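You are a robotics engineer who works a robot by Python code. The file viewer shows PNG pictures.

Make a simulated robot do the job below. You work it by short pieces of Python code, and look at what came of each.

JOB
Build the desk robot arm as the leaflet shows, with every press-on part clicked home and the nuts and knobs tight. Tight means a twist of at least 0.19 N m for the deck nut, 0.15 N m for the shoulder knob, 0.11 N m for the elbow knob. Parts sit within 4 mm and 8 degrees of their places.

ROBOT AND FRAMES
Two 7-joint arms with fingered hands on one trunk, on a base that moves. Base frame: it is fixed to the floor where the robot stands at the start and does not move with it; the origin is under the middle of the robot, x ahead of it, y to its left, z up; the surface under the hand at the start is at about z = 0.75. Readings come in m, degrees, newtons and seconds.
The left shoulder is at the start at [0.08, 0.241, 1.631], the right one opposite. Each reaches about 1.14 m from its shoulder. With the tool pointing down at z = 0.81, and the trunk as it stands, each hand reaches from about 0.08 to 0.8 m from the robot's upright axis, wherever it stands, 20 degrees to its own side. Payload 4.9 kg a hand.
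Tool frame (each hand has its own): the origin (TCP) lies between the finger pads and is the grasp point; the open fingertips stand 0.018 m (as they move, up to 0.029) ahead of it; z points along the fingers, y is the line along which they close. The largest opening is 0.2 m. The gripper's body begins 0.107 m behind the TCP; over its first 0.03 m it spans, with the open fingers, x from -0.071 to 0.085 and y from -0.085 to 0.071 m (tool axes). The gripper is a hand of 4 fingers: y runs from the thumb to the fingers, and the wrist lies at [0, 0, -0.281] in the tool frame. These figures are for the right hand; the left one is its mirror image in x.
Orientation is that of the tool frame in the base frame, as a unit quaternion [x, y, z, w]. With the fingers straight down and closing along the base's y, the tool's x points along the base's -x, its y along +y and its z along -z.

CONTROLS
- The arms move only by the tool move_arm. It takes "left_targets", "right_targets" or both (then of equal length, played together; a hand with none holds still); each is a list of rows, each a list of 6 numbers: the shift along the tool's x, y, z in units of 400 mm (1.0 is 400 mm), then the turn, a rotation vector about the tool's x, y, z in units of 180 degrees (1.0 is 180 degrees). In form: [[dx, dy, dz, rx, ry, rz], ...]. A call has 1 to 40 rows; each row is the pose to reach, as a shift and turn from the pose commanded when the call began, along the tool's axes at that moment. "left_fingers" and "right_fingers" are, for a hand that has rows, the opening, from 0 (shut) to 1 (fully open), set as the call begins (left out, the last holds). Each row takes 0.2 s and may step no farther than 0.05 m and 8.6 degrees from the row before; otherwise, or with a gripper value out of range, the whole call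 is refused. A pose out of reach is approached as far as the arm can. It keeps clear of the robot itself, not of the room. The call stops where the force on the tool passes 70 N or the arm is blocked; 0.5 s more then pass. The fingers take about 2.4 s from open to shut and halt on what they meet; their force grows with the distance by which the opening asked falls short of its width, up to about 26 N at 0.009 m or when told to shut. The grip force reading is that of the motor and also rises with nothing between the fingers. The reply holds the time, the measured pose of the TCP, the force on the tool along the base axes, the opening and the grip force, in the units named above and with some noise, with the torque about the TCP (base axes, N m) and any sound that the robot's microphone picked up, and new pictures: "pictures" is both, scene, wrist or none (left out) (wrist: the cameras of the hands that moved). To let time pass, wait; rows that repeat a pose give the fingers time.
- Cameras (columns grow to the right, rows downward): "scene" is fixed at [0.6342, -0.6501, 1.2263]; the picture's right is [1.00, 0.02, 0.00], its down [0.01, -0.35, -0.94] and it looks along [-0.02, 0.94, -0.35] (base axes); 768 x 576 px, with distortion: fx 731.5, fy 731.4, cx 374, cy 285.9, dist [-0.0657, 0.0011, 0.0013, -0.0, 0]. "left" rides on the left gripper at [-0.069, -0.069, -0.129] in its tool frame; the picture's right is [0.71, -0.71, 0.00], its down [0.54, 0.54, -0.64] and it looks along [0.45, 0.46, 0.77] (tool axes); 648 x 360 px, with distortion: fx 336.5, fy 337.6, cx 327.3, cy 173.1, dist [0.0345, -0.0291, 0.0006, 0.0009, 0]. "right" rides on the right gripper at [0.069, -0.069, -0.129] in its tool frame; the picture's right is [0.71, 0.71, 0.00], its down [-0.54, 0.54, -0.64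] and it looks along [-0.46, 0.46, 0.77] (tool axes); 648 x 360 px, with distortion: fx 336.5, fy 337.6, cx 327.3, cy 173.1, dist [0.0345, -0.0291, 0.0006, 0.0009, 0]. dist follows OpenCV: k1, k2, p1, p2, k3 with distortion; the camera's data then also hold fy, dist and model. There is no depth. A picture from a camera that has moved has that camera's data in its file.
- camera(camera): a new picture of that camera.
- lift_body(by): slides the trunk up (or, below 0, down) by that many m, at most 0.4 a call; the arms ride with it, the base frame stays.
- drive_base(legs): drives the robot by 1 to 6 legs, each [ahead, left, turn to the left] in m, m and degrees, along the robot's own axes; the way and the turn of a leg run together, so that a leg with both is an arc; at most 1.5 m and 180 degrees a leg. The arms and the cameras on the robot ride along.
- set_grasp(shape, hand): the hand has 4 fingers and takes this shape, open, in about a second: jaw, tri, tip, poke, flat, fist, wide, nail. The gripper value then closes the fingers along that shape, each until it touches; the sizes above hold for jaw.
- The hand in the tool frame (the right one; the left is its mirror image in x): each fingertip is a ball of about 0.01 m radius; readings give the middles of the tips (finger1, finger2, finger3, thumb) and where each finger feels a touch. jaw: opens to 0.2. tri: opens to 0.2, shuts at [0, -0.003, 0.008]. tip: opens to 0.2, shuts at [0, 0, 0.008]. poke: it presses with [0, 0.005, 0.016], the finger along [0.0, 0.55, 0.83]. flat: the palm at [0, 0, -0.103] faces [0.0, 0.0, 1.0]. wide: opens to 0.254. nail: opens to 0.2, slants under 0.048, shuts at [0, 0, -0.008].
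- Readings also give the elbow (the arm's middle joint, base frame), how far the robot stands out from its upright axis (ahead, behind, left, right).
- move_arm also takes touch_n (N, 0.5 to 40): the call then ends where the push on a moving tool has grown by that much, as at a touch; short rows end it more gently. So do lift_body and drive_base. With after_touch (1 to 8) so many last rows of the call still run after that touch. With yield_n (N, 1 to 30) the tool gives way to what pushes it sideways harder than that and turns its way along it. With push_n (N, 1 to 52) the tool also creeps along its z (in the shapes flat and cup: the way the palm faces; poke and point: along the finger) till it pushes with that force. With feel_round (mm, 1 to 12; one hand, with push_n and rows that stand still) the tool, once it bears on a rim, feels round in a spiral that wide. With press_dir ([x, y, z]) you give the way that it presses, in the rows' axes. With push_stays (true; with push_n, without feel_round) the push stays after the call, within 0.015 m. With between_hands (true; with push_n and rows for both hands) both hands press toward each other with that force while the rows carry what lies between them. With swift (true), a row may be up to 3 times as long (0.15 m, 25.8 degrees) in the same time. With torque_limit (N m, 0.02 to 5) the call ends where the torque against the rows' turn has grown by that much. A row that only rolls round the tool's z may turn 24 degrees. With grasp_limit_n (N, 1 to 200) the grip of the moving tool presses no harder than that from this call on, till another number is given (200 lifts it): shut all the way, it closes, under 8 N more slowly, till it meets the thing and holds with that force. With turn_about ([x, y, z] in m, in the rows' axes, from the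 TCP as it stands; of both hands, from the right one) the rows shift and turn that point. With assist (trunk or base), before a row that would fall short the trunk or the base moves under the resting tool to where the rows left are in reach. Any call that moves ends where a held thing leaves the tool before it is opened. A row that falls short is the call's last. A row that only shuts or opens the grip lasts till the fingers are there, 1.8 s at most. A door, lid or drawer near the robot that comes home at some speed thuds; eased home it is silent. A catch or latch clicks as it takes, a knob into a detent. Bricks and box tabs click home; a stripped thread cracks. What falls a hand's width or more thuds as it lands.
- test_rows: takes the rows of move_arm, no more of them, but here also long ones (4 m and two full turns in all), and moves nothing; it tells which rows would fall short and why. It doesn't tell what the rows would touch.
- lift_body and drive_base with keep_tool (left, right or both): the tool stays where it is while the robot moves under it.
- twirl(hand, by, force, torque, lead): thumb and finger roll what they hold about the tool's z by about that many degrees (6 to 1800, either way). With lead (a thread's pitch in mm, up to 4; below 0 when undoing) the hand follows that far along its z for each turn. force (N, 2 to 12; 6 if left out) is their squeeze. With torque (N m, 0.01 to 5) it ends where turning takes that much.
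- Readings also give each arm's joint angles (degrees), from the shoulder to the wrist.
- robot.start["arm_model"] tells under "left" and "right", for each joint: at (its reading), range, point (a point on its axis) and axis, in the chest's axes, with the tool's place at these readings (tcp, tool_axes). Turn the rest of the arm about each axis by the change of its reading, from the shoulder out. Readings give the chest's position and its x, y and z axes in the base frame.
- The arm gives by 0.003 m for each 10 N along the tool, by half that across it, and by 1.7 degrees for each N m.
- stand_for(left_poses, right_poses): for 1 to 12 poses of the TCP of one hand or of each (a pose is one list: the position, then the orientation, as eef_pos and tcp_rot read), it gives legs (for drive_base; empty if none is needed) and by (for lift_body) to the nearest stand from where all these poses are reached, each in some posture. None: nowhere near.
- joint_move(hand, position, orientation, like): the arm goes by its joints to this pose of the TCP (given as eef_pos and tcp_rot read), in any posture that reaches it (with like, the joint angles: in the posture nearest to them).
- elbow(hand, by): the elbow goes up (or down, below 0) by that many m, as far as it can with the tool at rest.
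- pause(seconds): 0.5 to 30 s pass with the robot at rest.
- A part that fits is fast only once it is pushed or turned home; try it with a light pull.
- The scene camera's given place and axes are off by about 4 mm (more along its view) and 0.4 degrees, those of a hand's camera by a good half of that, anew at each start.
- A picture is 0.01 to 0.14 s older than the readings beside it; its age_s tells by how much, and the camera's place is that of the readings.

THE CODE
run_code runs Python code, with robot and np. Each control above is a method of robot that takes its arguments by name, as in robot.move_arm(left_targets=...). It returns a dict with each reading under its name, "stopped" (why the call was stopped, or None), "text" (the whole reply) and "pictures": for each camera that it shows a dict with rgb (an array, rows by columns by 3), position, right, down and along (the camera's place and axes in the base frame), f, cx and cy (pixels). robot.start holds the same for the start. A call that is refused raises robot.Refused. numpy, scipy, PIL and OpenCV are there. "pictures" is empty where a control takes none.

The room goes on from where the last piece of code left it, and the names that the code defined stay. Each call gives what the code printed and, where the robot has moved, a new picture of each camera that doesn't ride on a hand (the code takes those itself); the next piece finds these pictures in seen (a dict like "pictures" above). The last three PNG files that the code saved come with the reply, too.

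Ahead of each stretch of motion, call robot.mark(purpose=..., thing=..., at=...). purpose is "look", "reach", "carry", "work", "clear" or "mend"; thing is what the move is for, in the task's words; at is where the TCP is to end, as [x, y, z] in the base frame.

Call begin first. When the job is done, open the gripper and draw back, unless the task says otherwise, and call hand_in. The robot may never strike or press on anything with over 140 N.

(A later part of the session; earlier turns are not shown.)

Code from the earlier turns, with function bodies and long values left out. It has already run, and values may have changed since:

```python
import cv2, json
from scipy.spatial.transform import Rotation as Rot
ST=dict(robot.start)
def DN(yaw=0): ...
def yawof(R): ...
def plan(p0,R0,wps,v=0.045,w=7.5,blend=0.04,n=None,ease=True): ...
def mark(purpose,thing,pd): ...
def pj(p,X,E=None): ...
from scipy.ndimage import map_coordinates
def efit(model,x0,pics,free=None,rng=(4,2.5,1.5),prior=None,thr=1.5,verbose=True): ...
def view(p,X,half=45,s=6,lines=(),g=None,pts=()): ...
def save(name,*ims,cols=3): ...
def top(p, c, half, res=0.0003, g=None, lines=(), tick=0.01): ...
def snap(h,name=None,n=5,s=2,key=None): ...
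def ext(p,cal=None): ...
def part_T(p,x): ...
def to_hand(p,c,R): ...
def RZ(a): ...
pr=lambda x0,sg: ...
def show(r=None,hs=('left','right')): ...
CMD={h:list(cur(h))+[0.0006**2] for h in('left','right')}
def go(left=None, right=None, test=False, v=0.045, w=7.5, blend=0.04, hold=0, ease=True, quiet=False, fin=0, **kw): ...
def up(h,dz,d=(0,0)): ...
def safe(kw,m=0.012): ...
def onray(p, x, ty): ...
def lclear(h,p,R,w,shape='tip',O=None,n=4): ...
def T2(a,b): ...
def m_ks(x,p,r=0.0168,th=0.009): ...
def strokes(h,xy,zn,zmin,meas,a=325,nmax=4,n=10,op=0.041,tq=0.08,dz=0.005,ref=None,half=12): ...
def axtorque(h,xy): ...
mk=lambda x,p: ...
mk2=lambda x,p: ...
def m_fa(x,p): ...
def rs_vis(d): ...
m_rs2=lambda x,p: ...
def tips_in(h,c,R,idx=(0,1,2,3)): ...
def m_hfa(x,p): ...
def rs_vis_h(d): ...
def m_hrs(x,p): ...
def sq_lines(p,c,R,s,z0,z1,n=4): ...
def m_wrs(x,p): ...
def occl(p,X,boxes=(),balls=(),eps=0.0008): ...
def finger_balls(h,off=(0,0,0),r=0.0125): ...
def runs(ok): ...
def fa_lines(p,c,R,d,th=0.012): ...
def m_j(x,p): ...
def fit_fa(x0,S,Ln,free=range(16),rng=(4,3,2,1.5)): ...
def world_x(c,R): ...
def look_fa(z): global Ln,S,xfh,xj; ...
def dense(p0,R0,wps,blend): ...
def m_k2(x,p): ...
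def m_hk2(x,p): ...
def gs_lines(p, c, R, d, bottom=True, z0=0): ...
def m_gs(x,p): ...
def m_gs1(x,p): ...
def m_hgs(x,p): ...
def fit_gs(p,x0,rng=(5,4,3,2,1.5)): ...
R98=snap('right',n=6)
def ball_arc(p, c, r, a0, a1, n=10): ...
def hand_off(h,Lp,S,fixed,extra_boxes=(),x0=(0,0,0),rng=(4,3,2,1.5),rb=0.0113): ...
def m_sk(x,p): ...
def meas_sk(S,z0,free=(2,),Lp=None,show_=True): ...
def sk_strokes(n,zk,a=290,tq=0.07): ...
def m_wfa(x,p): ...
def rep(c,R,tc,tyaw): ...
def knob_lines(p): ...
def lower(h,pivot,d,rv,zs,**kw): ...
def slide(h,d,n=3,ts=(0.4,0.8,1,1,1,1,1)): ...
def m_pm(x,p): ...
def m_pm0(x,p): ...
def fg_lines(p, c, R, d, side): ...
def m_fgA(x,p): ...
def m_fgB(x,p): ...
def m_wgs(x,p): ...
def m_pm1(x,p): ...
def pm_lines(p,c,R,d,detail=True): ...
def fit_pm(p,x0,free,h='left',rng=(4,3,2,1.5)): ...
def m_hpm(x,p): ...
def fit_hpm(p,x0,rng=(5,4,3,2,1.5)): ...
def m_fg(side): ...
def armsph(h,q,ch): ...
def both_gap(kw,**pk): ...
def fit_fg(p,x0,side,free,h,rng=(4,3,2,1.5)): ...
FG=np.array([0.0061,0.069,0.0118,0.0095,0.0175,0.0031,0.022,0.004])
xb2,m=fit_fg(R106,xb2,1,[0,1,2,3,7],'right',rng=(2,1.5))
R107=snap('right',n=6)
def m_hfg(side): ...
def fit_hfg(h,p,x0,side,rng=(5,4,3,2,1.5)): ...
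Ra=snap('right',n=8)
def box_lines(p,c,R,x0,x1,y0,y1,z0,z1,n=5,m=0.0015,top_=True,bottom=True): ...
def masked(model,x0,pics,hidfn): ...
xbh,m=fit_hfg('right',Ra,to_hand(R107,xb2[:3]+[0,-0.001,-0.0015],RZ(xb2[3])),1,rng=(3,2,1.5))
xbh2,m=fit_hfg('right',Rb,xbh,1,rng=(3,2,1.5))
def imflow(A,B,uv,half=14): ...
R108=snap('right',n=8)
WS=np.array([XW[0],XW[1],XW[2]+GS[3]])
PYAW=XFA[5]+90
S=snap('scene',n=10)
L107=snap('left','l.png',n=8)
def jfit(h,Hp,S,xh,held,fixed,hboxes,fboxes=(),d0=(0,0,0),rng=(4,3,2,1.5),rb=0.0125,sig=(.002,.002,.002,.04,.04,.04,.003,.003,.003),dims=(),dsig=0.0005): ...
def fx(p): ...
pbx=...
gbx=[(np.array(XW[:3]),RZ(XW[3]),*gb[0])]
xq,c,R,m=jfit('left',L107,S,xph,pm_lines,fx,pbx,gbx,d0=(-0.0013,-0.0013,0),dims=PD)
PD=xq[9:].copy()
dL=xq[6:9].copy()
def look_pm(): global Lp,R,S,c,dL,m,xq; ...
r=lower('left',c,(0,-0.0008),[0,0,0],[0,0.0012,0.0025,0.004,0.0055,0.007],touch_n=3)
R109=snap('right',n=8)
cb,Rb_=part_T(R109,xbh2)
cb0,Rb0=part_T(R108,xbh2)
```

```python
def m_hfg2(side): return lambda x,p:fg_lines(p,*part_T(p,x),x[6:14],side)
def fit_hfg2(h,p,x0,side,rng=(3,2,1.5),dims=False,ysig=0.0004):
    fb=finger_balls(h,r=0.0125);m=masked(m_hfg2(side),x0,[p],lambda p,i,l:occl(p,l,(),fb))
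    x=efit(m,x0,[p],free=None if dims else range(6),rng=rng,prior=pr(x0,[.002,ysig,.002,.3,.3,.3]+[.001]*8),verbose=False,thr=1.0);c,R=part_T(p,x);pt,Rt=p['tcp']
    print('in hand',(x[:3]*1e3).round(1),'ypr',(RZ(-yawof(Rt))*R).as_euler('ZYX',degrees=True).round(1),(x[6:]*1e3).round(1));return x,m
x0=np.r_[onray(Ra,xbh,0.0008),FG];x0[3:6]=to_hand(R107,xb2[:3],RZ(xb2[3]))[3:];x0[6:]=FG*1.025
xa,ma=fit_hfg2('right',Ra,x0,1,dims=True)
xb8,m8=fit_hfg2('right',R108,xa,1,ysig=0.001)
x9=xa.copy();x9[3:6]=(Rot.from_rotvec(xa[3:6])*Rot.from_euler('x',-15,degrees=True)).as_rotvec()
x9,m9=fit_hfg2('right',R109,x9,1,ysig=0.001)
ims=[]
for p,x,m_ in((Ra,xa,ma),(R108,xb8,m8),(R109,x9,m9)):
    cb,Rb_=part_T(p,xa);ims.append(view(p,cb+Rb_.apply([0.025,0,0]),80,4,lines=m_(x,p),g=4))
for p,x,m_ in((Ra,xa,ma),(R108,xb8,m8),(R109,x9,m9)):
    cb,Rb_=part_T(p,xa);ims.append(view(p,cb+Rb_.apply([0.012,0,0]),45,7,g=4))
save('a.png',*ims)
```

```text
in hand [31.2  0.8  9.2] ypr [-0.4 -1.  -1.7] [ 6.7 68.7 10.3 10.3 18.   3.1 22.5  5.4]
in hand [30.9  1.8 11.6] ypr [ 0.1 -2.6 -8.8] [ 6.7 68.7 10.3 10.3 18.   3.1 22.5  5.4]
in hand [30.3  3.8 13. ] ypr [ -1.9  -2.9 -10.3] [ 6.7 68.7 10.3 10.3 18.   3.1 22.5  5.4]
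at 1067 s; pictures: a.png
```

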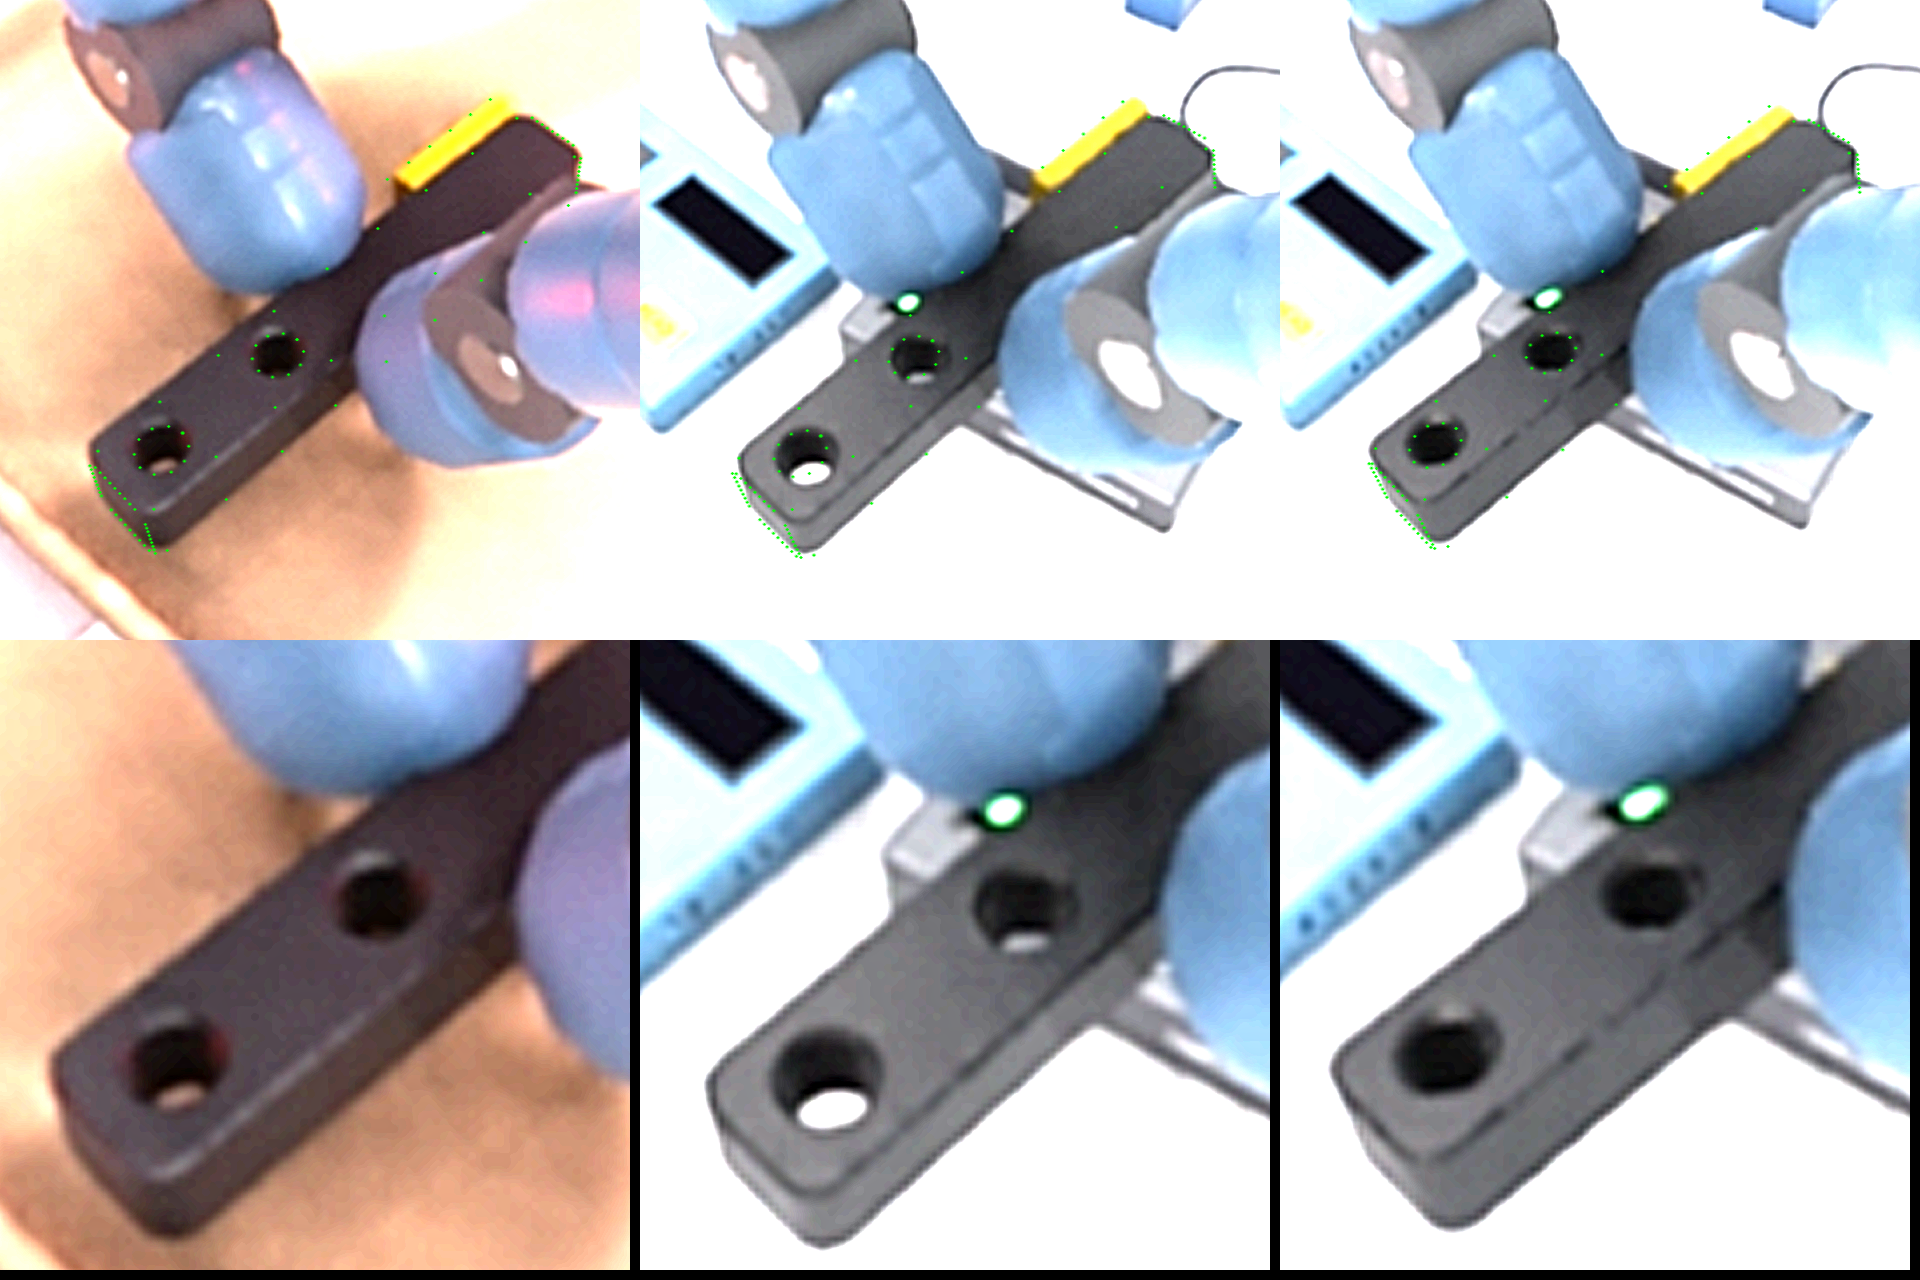

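```python
for k,v in r.items():
    if k.startswith(('right_','left_')) and ('touch' in k or 'open' in k or 'grip' in k or 'tips' in k): print(k,v)
save('a.png',view(Lp,WS+[0,0,0.012],30,12,g=4),view(R109,part_T(R109,xa)[0]+[0.03,-0.007,0],40,9,g=3))
```

```text
left_opening 0.0057
left_grip_force 14.1
left_fingertips [[-0.1157, 0.001, 0.0063], [0.0005, 0.0122, 0.0078], [0.116, -0.0002, 0.0071], [-0.0002, -0.0098, 0.0068]]
left_touch [None, [-0.0004, 0.006, 0.006], None, [0.0002, -0.0021, 0.0071]]
right_opening 0.0084
right_grip_force 7.5
right_fingertips [[0.1153, -0.0006, 0.0058], [-0.0013, 0.0148, 0.0086], [-0.1157, 0.0007, 0.0061], [-0.0004, -0.0126, 0.0067]]
right_touch [None, [-0.0004, 0.0078, 0.011], None, [-0.0004, -0.005, 0.0099]]
at 1067 s; pictures: a.png
```

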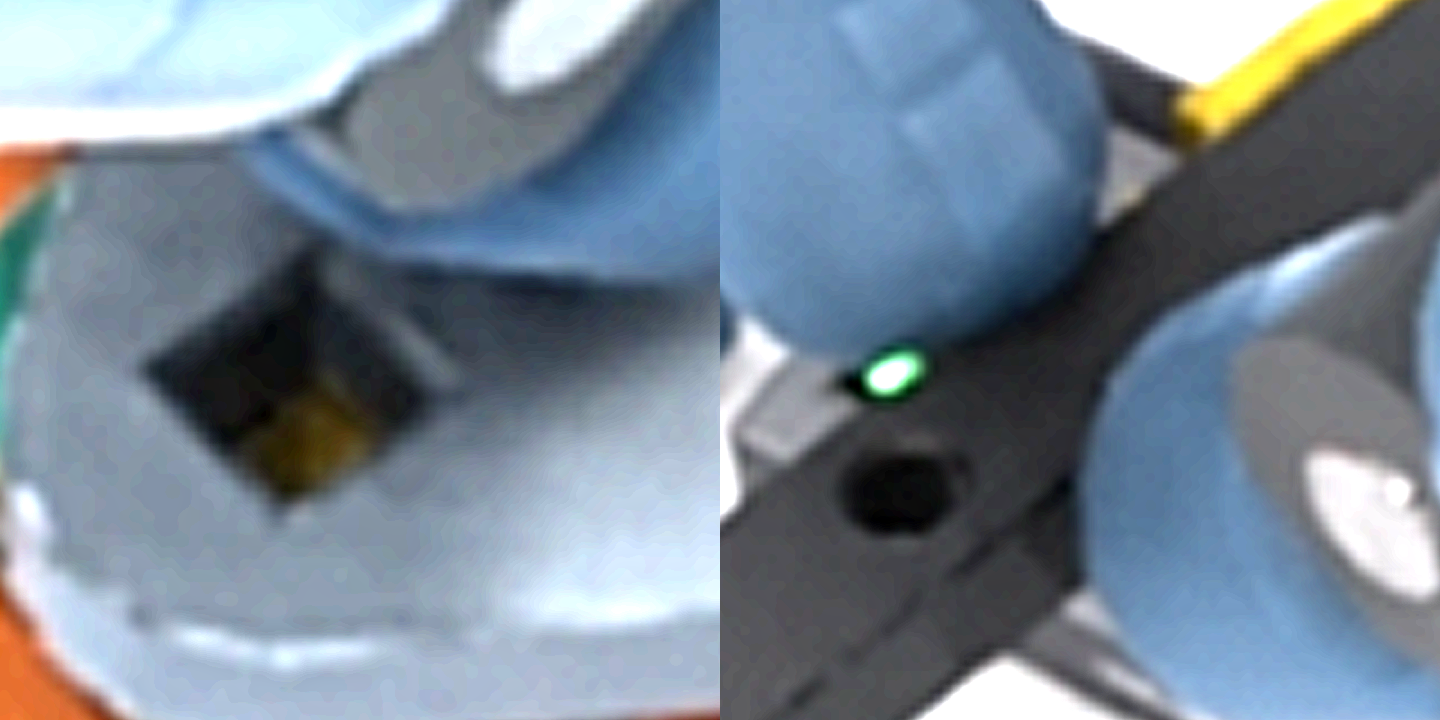

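```python
save('a.png',top(L107,(0.55,-0.75,0.7505),0.22,0.0005),top(R98,(0.55,-0.75,0.7505),0.22,0.0005))
for xy,yw in [((0.49,-0.77),-90),((0.50,-0.76),-70),((0.51,-0.75),-45),((0.67,-0.72),-90),((0.66,-0.74),-90)]:
    print(xy,yw,lclear('right',np.r_[xy,0.772],DN(yw),0.012))
```

```text
(0.49, -0.77) -90 [('desk', 2), ('stack', 30), ('blue', 57), ('plate', 68)]
(0.5, -0.76) -70 [('desk', 2), ('stack', 26), ('blue', 28), ('plate', 74)]
(0.51, -0.75) -45 [('stack', -7), ('desk', 2), ('blue', 13), ('plate', 116)]
(0.67, -0.72) -90 [('stack', 0), ('desk', 2), ('blue', 3), ('reader', 20)]
(0.66, -0.74) -90 [('desk', 2), ('stack', 5), ('blue', 19), ('charger', 29)]
at 1067 s; pictures: a.png
```

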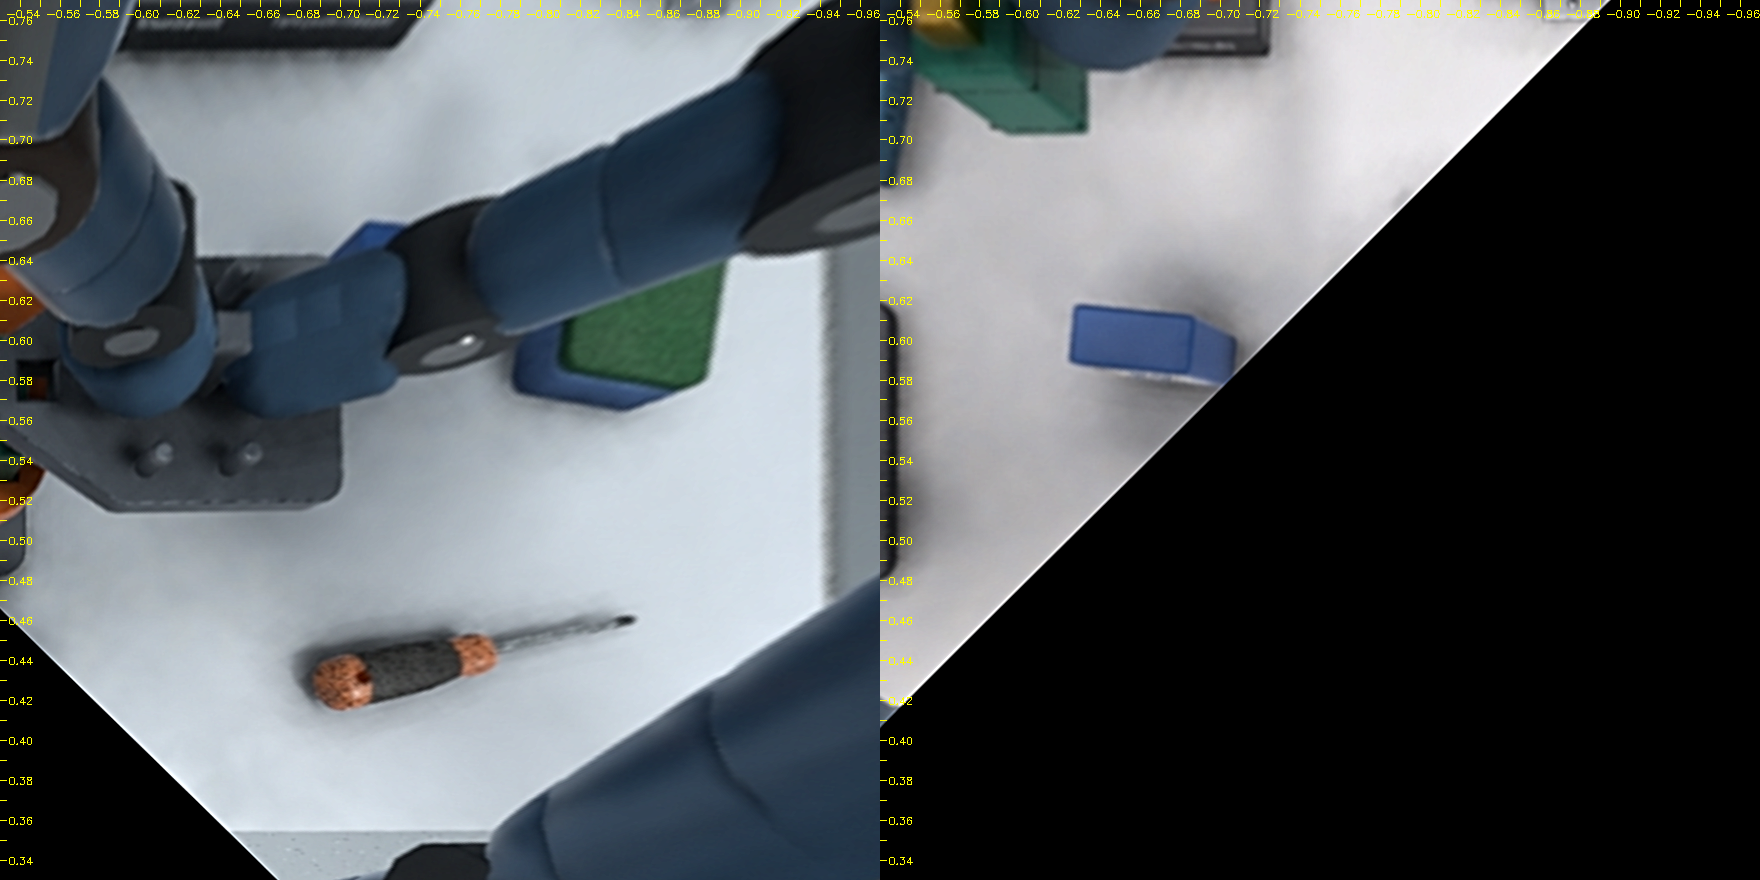

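```python
RP=np.array([0.507,-0.765])
for z in (0.772,): print(lclear('right',np.r_[RP,z],DN(-90),0.012))
mark('mend','black gripper finger slipping in the pinch: rest it on the desk',[RP[0],RP[1],0.770])
kw=dict(right=[(np.array([0.535,-0.785,0.93]),DN(-75)),(np.r_[RP,0.85],DN(-90)),(np.r_[RP,0.785],DN(-90))])
print(both_gap(kw));safe(kw)
for p_,R_ in plan(*CMD['right'][:2],kw['right'])[5:]: print(p_.round(3),round(yawof(R_)),lclear('right',p_,R_,0.012,n=2))
```

```text
[('desk', 2), ('stack', 19), ('blue', 47), ('plate', 64)]
[0.088 0.083 0.08  0.074 0.072 0.073 0.077 0.078 0.08  0.084 0.08  0.087 0.101 0.108]
 check right ('plant', 0.472) monitor 1.187 ikerr 0.00 q [  53   83 -135  104   67  -50   47]
14 every row is in reach
[ 0.562 -0.765  0.993] -51 [('blue', 157), ('stack', 195)]
[ 0.554 -0.771  0.974] -58 [('blue', 142), ('stack', 176)]
[ 0.546 -0.777  0.955] -65 [('blue', 129), ('stack', 157)]
[ 0.537 -0.781  0.935] -72 [('blue', 116), ('stack', 137)]
[ 0.526 -0.779  0.905] -80 [('blue', 96), ('stack', 110)]
[ 0.514 -0.77   0.868] -87 [('blue', 73), ('stack', 80)]
[ 0.507 -0.765  0.828] -90 [('stack', 53), ('blue', 57)]
[ 0.507 -0.765  0.798] -90 [('desk', 28), ('stack', 32)]
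[ 0.507 -0.765  0.785] -90 [('desk', 15), ('stack', 25)]
at 1067 s; pictures: scene
```

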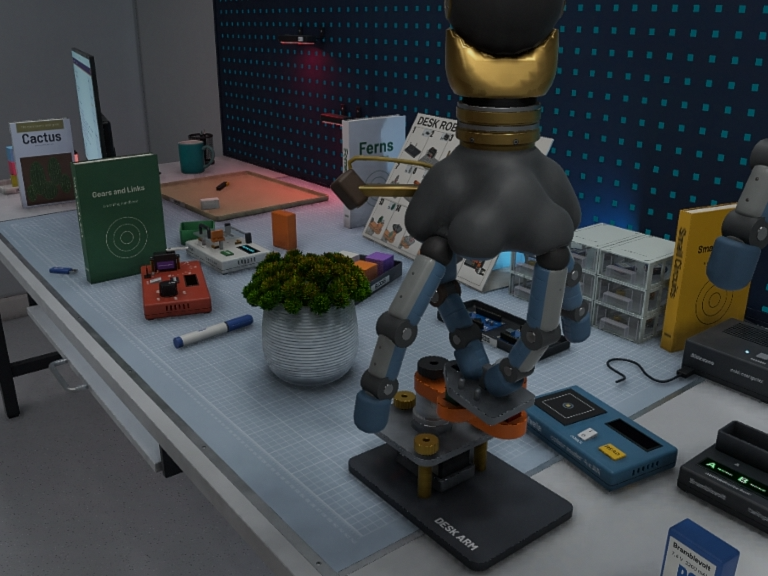

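```python
kw['left']=[up('left',0.008,(0,-0.0005))]
r=go(**kw,fin=1)
R110=snap('right',n=8);cb,Rb_=part_T(R110,xa)
look_pm()
save('b.png',view(R110,cb+Rb_.apply([0.025,0,0]),110,4,g=2.5))
print(ST['right_fingertips'])
```

```text
L t1071.4 [ 0.4868 -0.529   0.9664] yaw -178.9 tilt 1.0 F [-0.   0.3 -1.1] M [-0.02 -0.01  0.  ] op 0.0053 g 14.3 touch - (0.2,4.8,7.0) - (-0.7,-2.3,6.9) sw 115 q7 37
R t1071.4 [ 0.5117 -0.7698  0.7853] yaw -89.3 tilt 0.3 F [0.3 0.5 0.4] M [ 0.01 -0.01 -0.05] op 0.0094 g 7.1 touch - (-0.7,6.9,9.0) - (-0.4,-6.3,9.6) sw 109 q7 42
   err [[0.4, 1.2, 0.5], [4.7, -4.8, 0.3]]
fit [ 0.0014 -0.0319  0.0227  2.2304  2.24    0.0518 -0.0013 -0.0021  0.0021] n 218/245 med 0.30 px
  off mm [-0.2 -0.5 18. ] axis [-0.3 -2.6] dyaw -0.2
[[0.1153, -0.0006, 0.0058], [-0.0001, 0.0141, 0.0077], [-0.1157, 0.0007, 0.0061], [0.0, -0.0131, 0.0073]]
at 1071 s; pictures: scene, a.png, b.png
```

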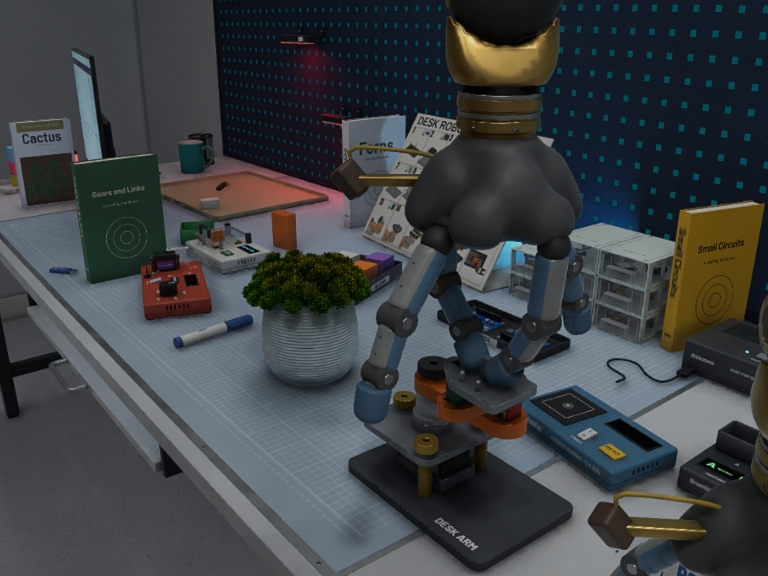

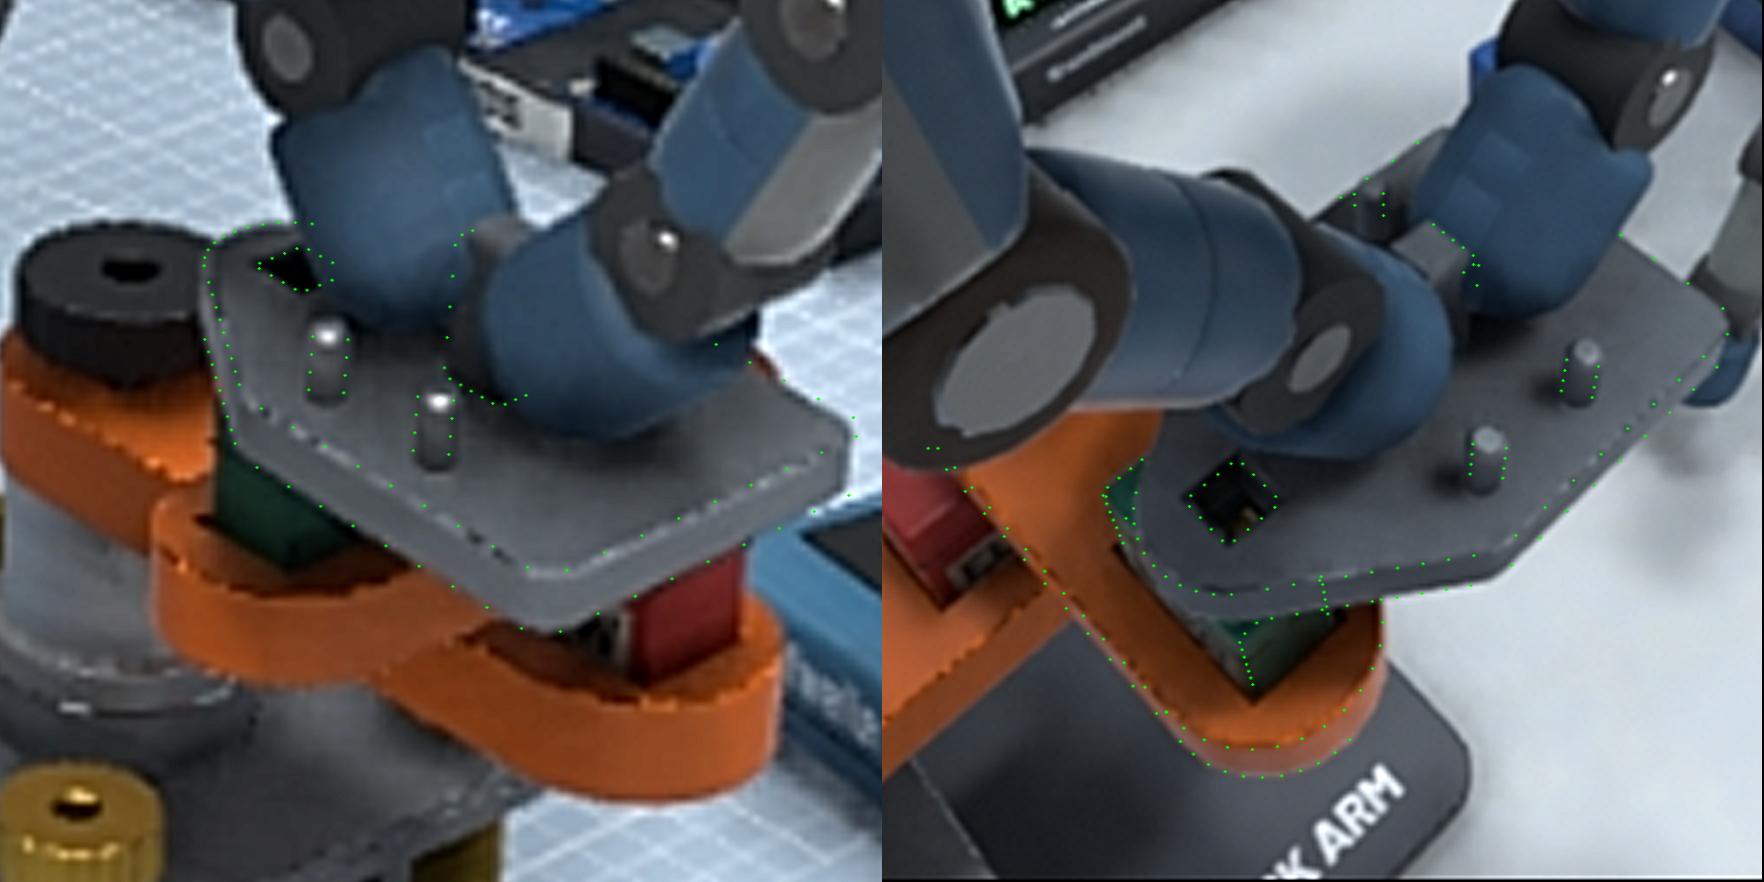

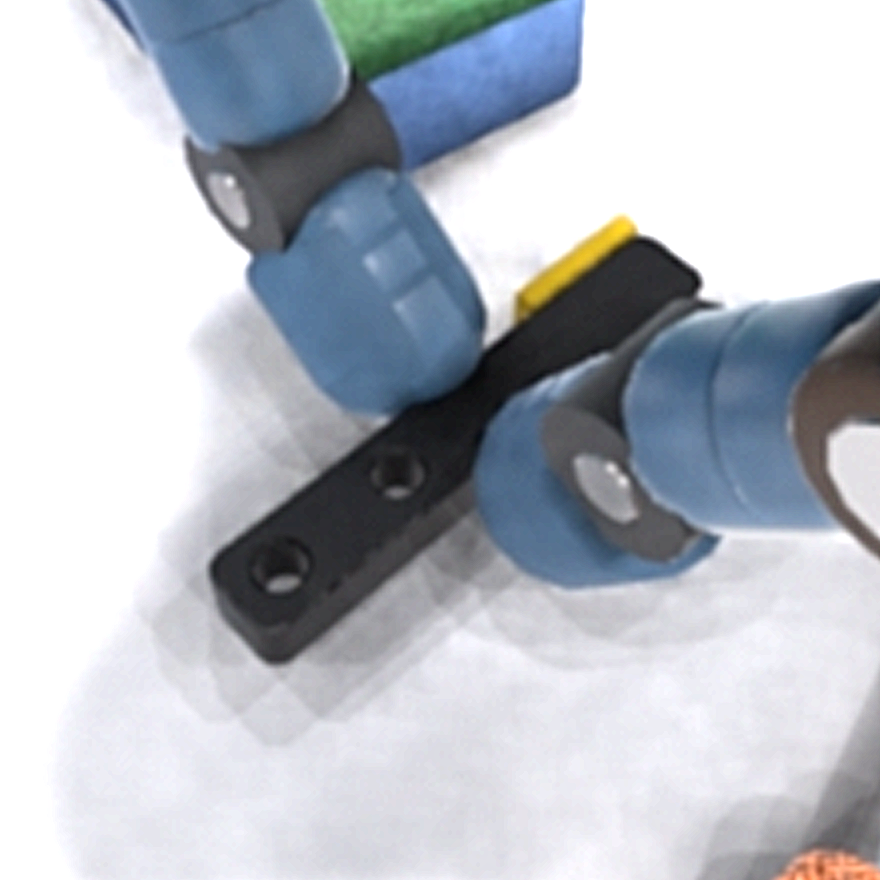

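```python
mark('mend','palm plate cocked on the wrist shaft: level it and lower again',[0.487,-0.530,0.959])
r=lower('left',c,(0.0001,0.0001),[-2.8,0.2,0.1],[0.0005,0.001,0.0015,0.0015],left_fingers=0.0,grasp_limit_n=26)
xph=xq[:6].copy();look_pm();print(ST['right_opening'])
```

```text
L t1072.3 [ 0.4862 -0.5304  0.9669] yaw -179.0 tilt 2.5 F [-0.1 -0.2 -0.8] M [-0.03  0.01  0.  ] op 0.005 g 26.7 touch - (0.1,5.1,6.9) - (-0.5,-3.3,7.6) sw 115 q7 38
fit [ 0.0015 -0.0316  0.0239  2.2103  2.2274  0.0012 -0.0028 -0.0011  0.0032] n 195/242 med 0.34 px
  off mm [-2.2 -2.3 16.8] axis [-0.4  2.5] dyaw -0.5
0.0094
at 1072 s; pictures: scene, a.png
```

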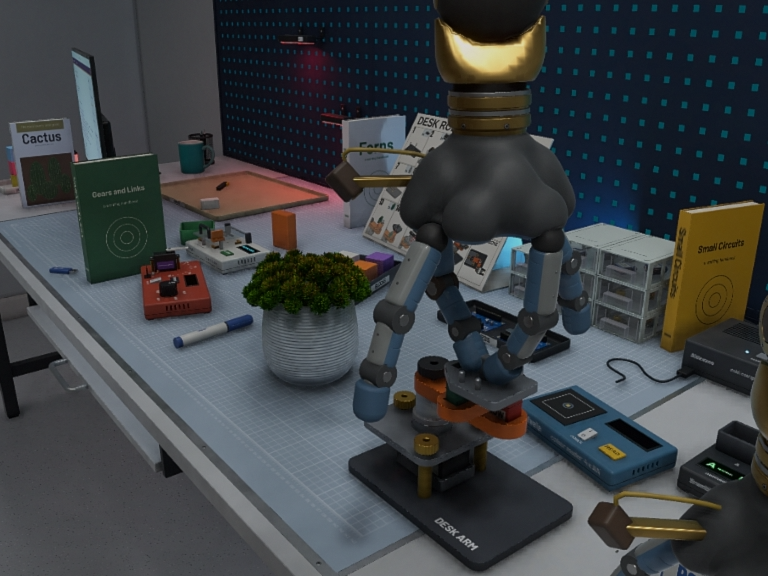

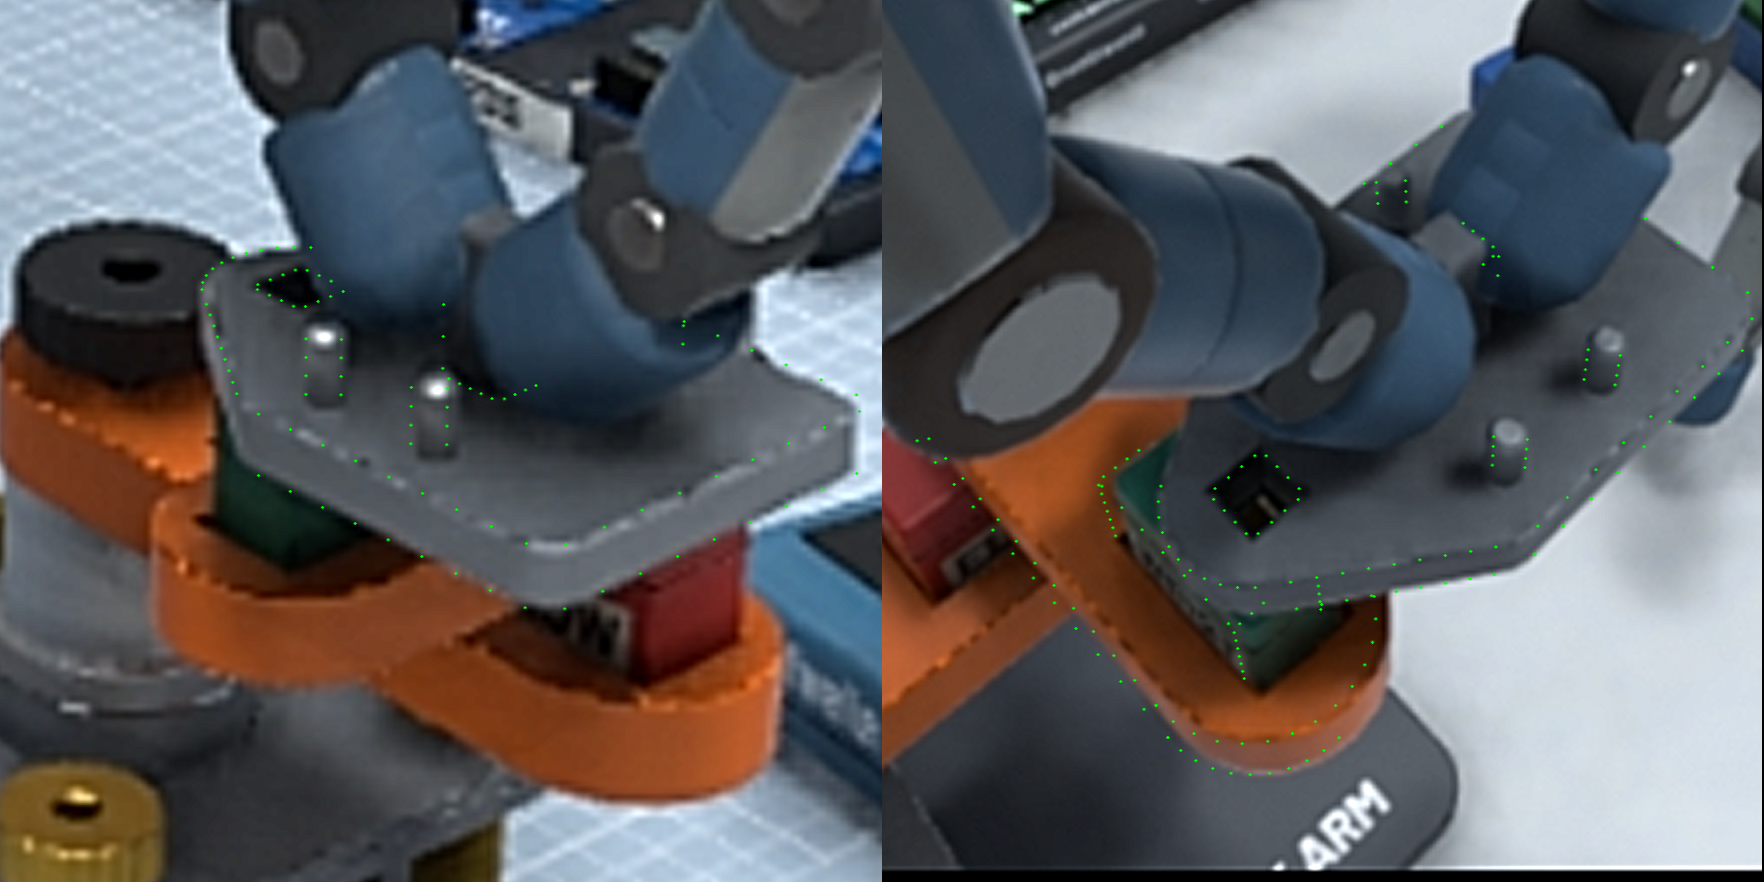

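```python
def edge_score(p,L,shifts):
    g=cv2.GaussianBlur(np.sqrt(p['rgb'].astype('f4')+4)*16,(0,0),0.8);gx=cv2.Sobel(g,cv2.CV_32F,1,0)/8;gy=cv2.Sobel(g,cv2.CV_32F,0,1)/8
    U=[pj(p,l) for l in L];m_=np.concatenate([(u[1:]+u[:-1])/2 for u in U]);t_=np.concatenate([u[1:]-u[:-1] for u in U]);t_/=np.linalg.norm(t_,axis=1,keepdims=True)+1e-9;n=np.c_[-t_[:,1],t_[:,0]];out=[]
    for s in shifts:
        q=m_+s;v=np.stack([map_coordinates(gx[...,k],[q[:,1],q[:,0]],order=1)*n[:,0]+map_coordinates(gy[...,k],[q[:,1],q[:,0]],order=1)*n[:,1] for k in range(3)],1)
        out.append(np.mean(np.minimum(np.linalg.norm(v,axis=1),12)))
    return np.array(out)
def coarse_d(h,Hp,fixed,xh,hboxes,fboxes,d0,rad=7):
    c,R=part_T(Hp,xh);fb=finger_balls(h,d0);bx=[(c+d0,R,lo,hi) for lo,hi in hboxes]+list(fboxes);L=[]
    for l in fixed(Hp): L+=[l[run]-d0 for run in runs(~occl(Hp,l,bx,fb,eps=0.0025))]
    sh=np.array([(a,b) for a in np.arange(-rad,rad+.1,0.5) for b in np.arange(-rad,rad+.1,0.5)]);sc=edge_score(Hp,L,sh);s=sh[sc.argmax()]
    Rc,o=ext(Hp);P_=np.concatenate(L).mean(0);z=(P_-o)@Rc[2];return d0-(s[0]*Rc[0]+s[1]*Rc[1])*z/Hp['f']
def look_pm(new=True):
    global S,Lp,xq,c,R,m,dL
    if new: S=snap('scene',n=10);Lp=snap('left',n=8)
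    d0=coarse_d('left',Lp,fx,xph,pbx,gbx,np.array([-0.001,-0.001,0.0014]))
    xq,c,R,m=jfit('left',Lp,S,xph,lambda p,c,R:pm_lines(p,c,R,PD),fx,pbx,gbx,d0=d0,rng=(3,2,1.5),sig=(.001,.001,.001,.03,.03,.03,.003,.003,.003));rep(c,R,WS,PYAW);dL=xq[6:9].copy()
    save('a.png',view(S,WS+[0,-0.025,0.005],63,7,lines=m(xq,S)),view(Lp,WS+[0.005,-0.015,0.005],110,4,lines=m(xq,Lp)))
xph=xq[:6].copy();look_pm(False)
```

```text
fit [ 0.0013 -0.0317  0.0235  2.2152  2.2295  0.001  -0.0009  0.0002  0.0019] n 211/239 med 0.27 px
  off mm [-0.4 -0.9 15.8] axis [-0.6  2.3] dyaw -0.4
at 1072 s; pictures: a.png
```

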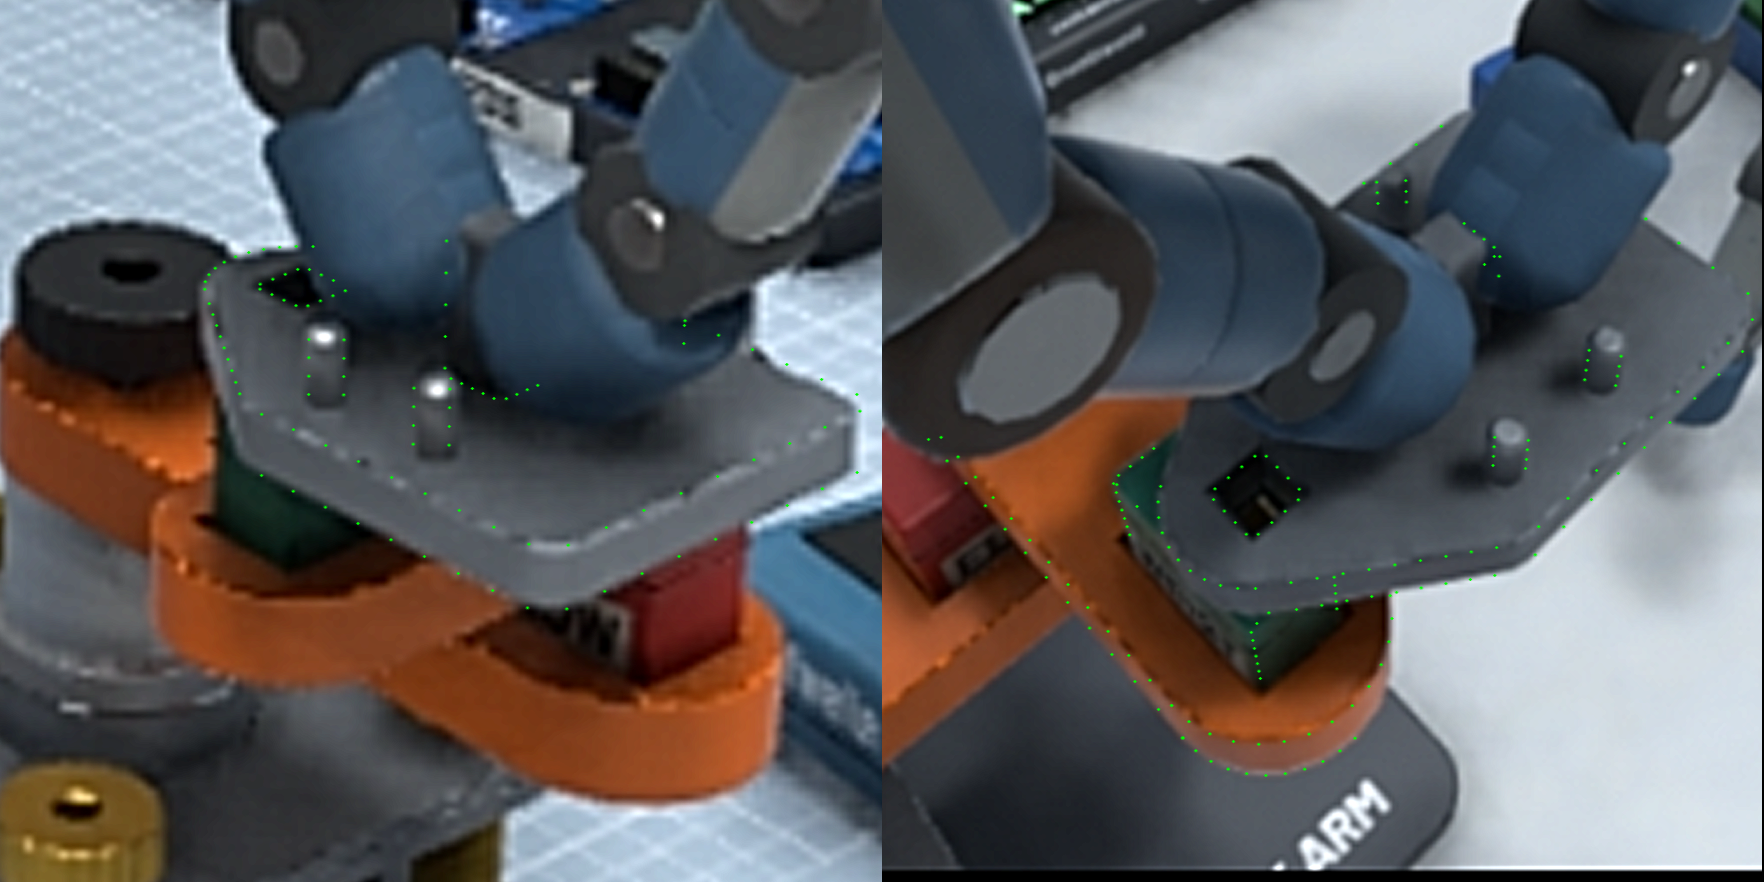

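```python
r=lower('left',c,(0.0003,0.0005),[0.8,0.4,0.3],[0.0003,0.0012,0.0024,0.0036,0.0048,0.006,0.0072,0.0084,0.0096],touch_n=2.5)
look_pm();print(ST['right_opening'])
```

```text
STOPPED: stopped in row 7 (left hand): the force on the tool changed by as much as was asked; the commanded pose now lies on the row's line, as far along as the tool got
L t1074.1 [ 0.4884 -0.5272  0.9616] yaw -178.9 tilt 1.7 F [-0.8  0.9 -0.7] M [-0.03 -0.   -0.01] op 0.005 g 26.0 touch - (-0.3,3.6,7.1) - (0.6,-3.9,6.8) sw 115 q7 37
fit [ 0.0006 -0.0318  0.0239  2.2073  2.1751  0.0412 -0.0015 -0.0018  0.0025] n 203/231 med 0.25 px
  off mm [ 0.4  0.6 11.1] axis [2.3 2.4] dyaw 0.9
0.0094
at 1074 s; pictures: scene, a.png
```

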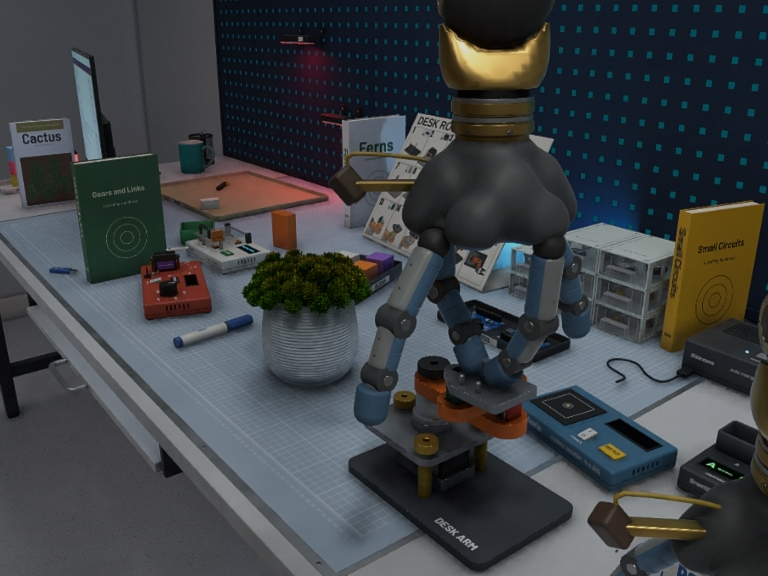

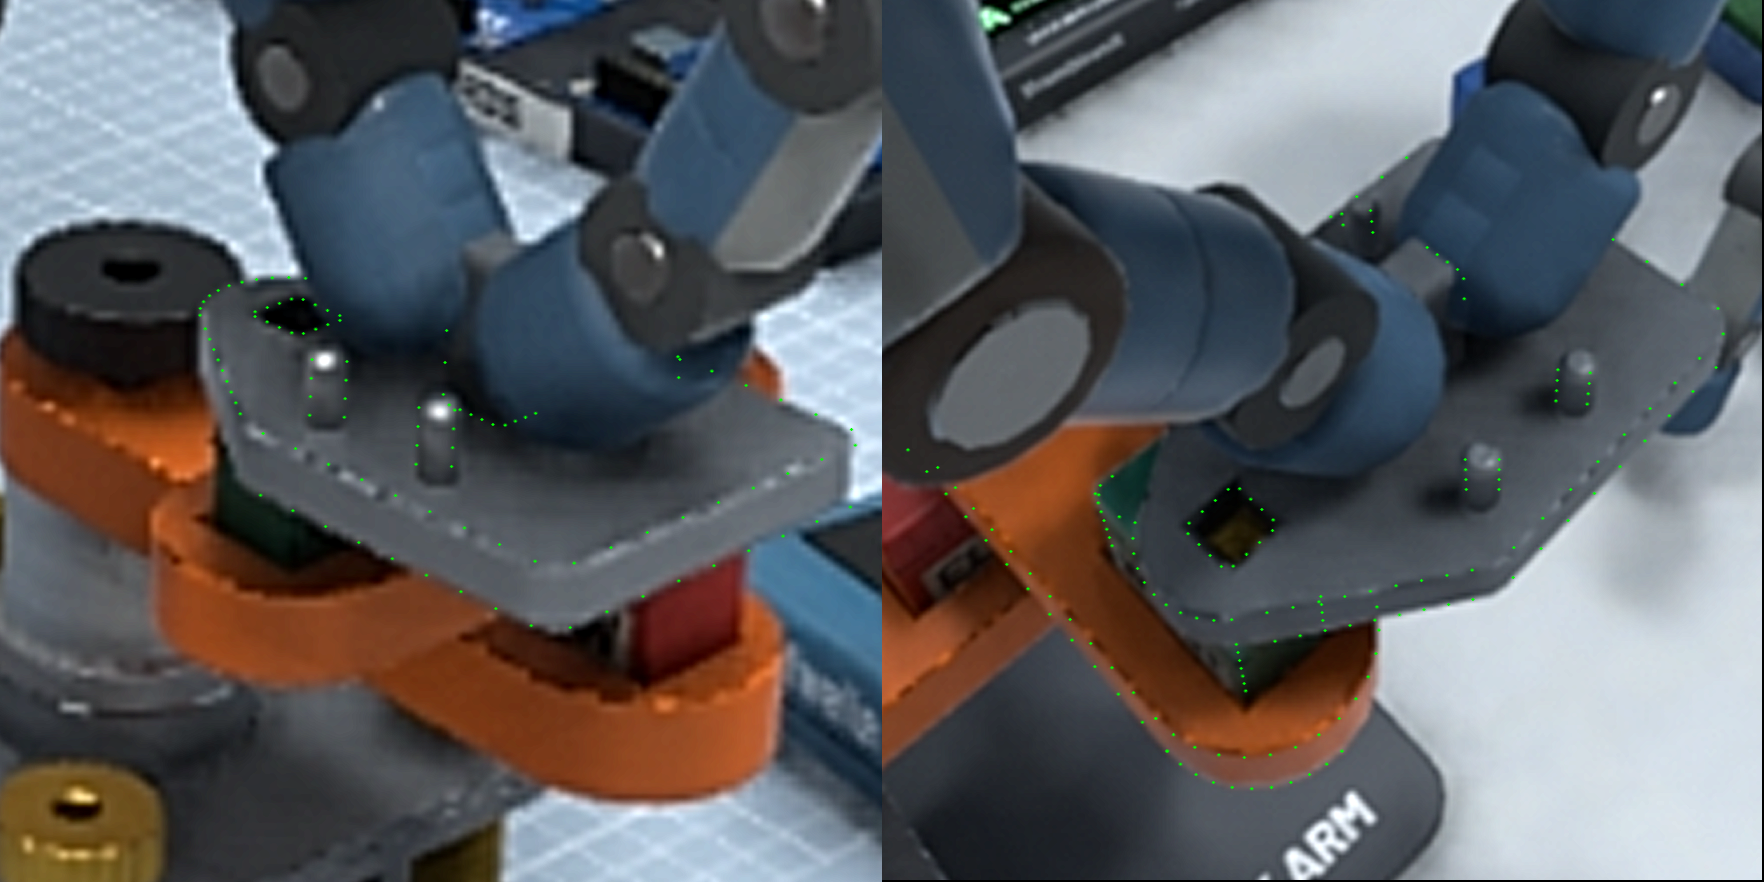

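```python
mark('work','press the palm plate home',[0.487,-0.530,0.957])
r=lower('left',c,(-0.0007,-0.0004),[0,0,0],[0,0.001,0.002,0.003,0.004,0.005],touch_n=4)
look_pm();print(ST['right_opening'])
```

```text
* heard : snap
L t1075.6 [ 0.4878 -0.5286  0.9588] yaw -179.0 tilt 1.6 F [0.1 0.7 2.7] M [-0.02 -0.05  0.04] op 0.0053 g 25.7 touch - (-0.3,5.0,6.6) - (-0.2,-3.6,6.7) sw 114 q7 37
fit [ 0.001  -0.032   0.0229  2.2319  2.2173  0.0411 -0.0016 -0.0015  0.0011] n 200/225 med 0.28 px
  off mm [ 0.  -0.2  8.1] axis [0.5 0.4] dyaw 0.3
0.0094
at 1076 s; pictures: scene, a.png
```

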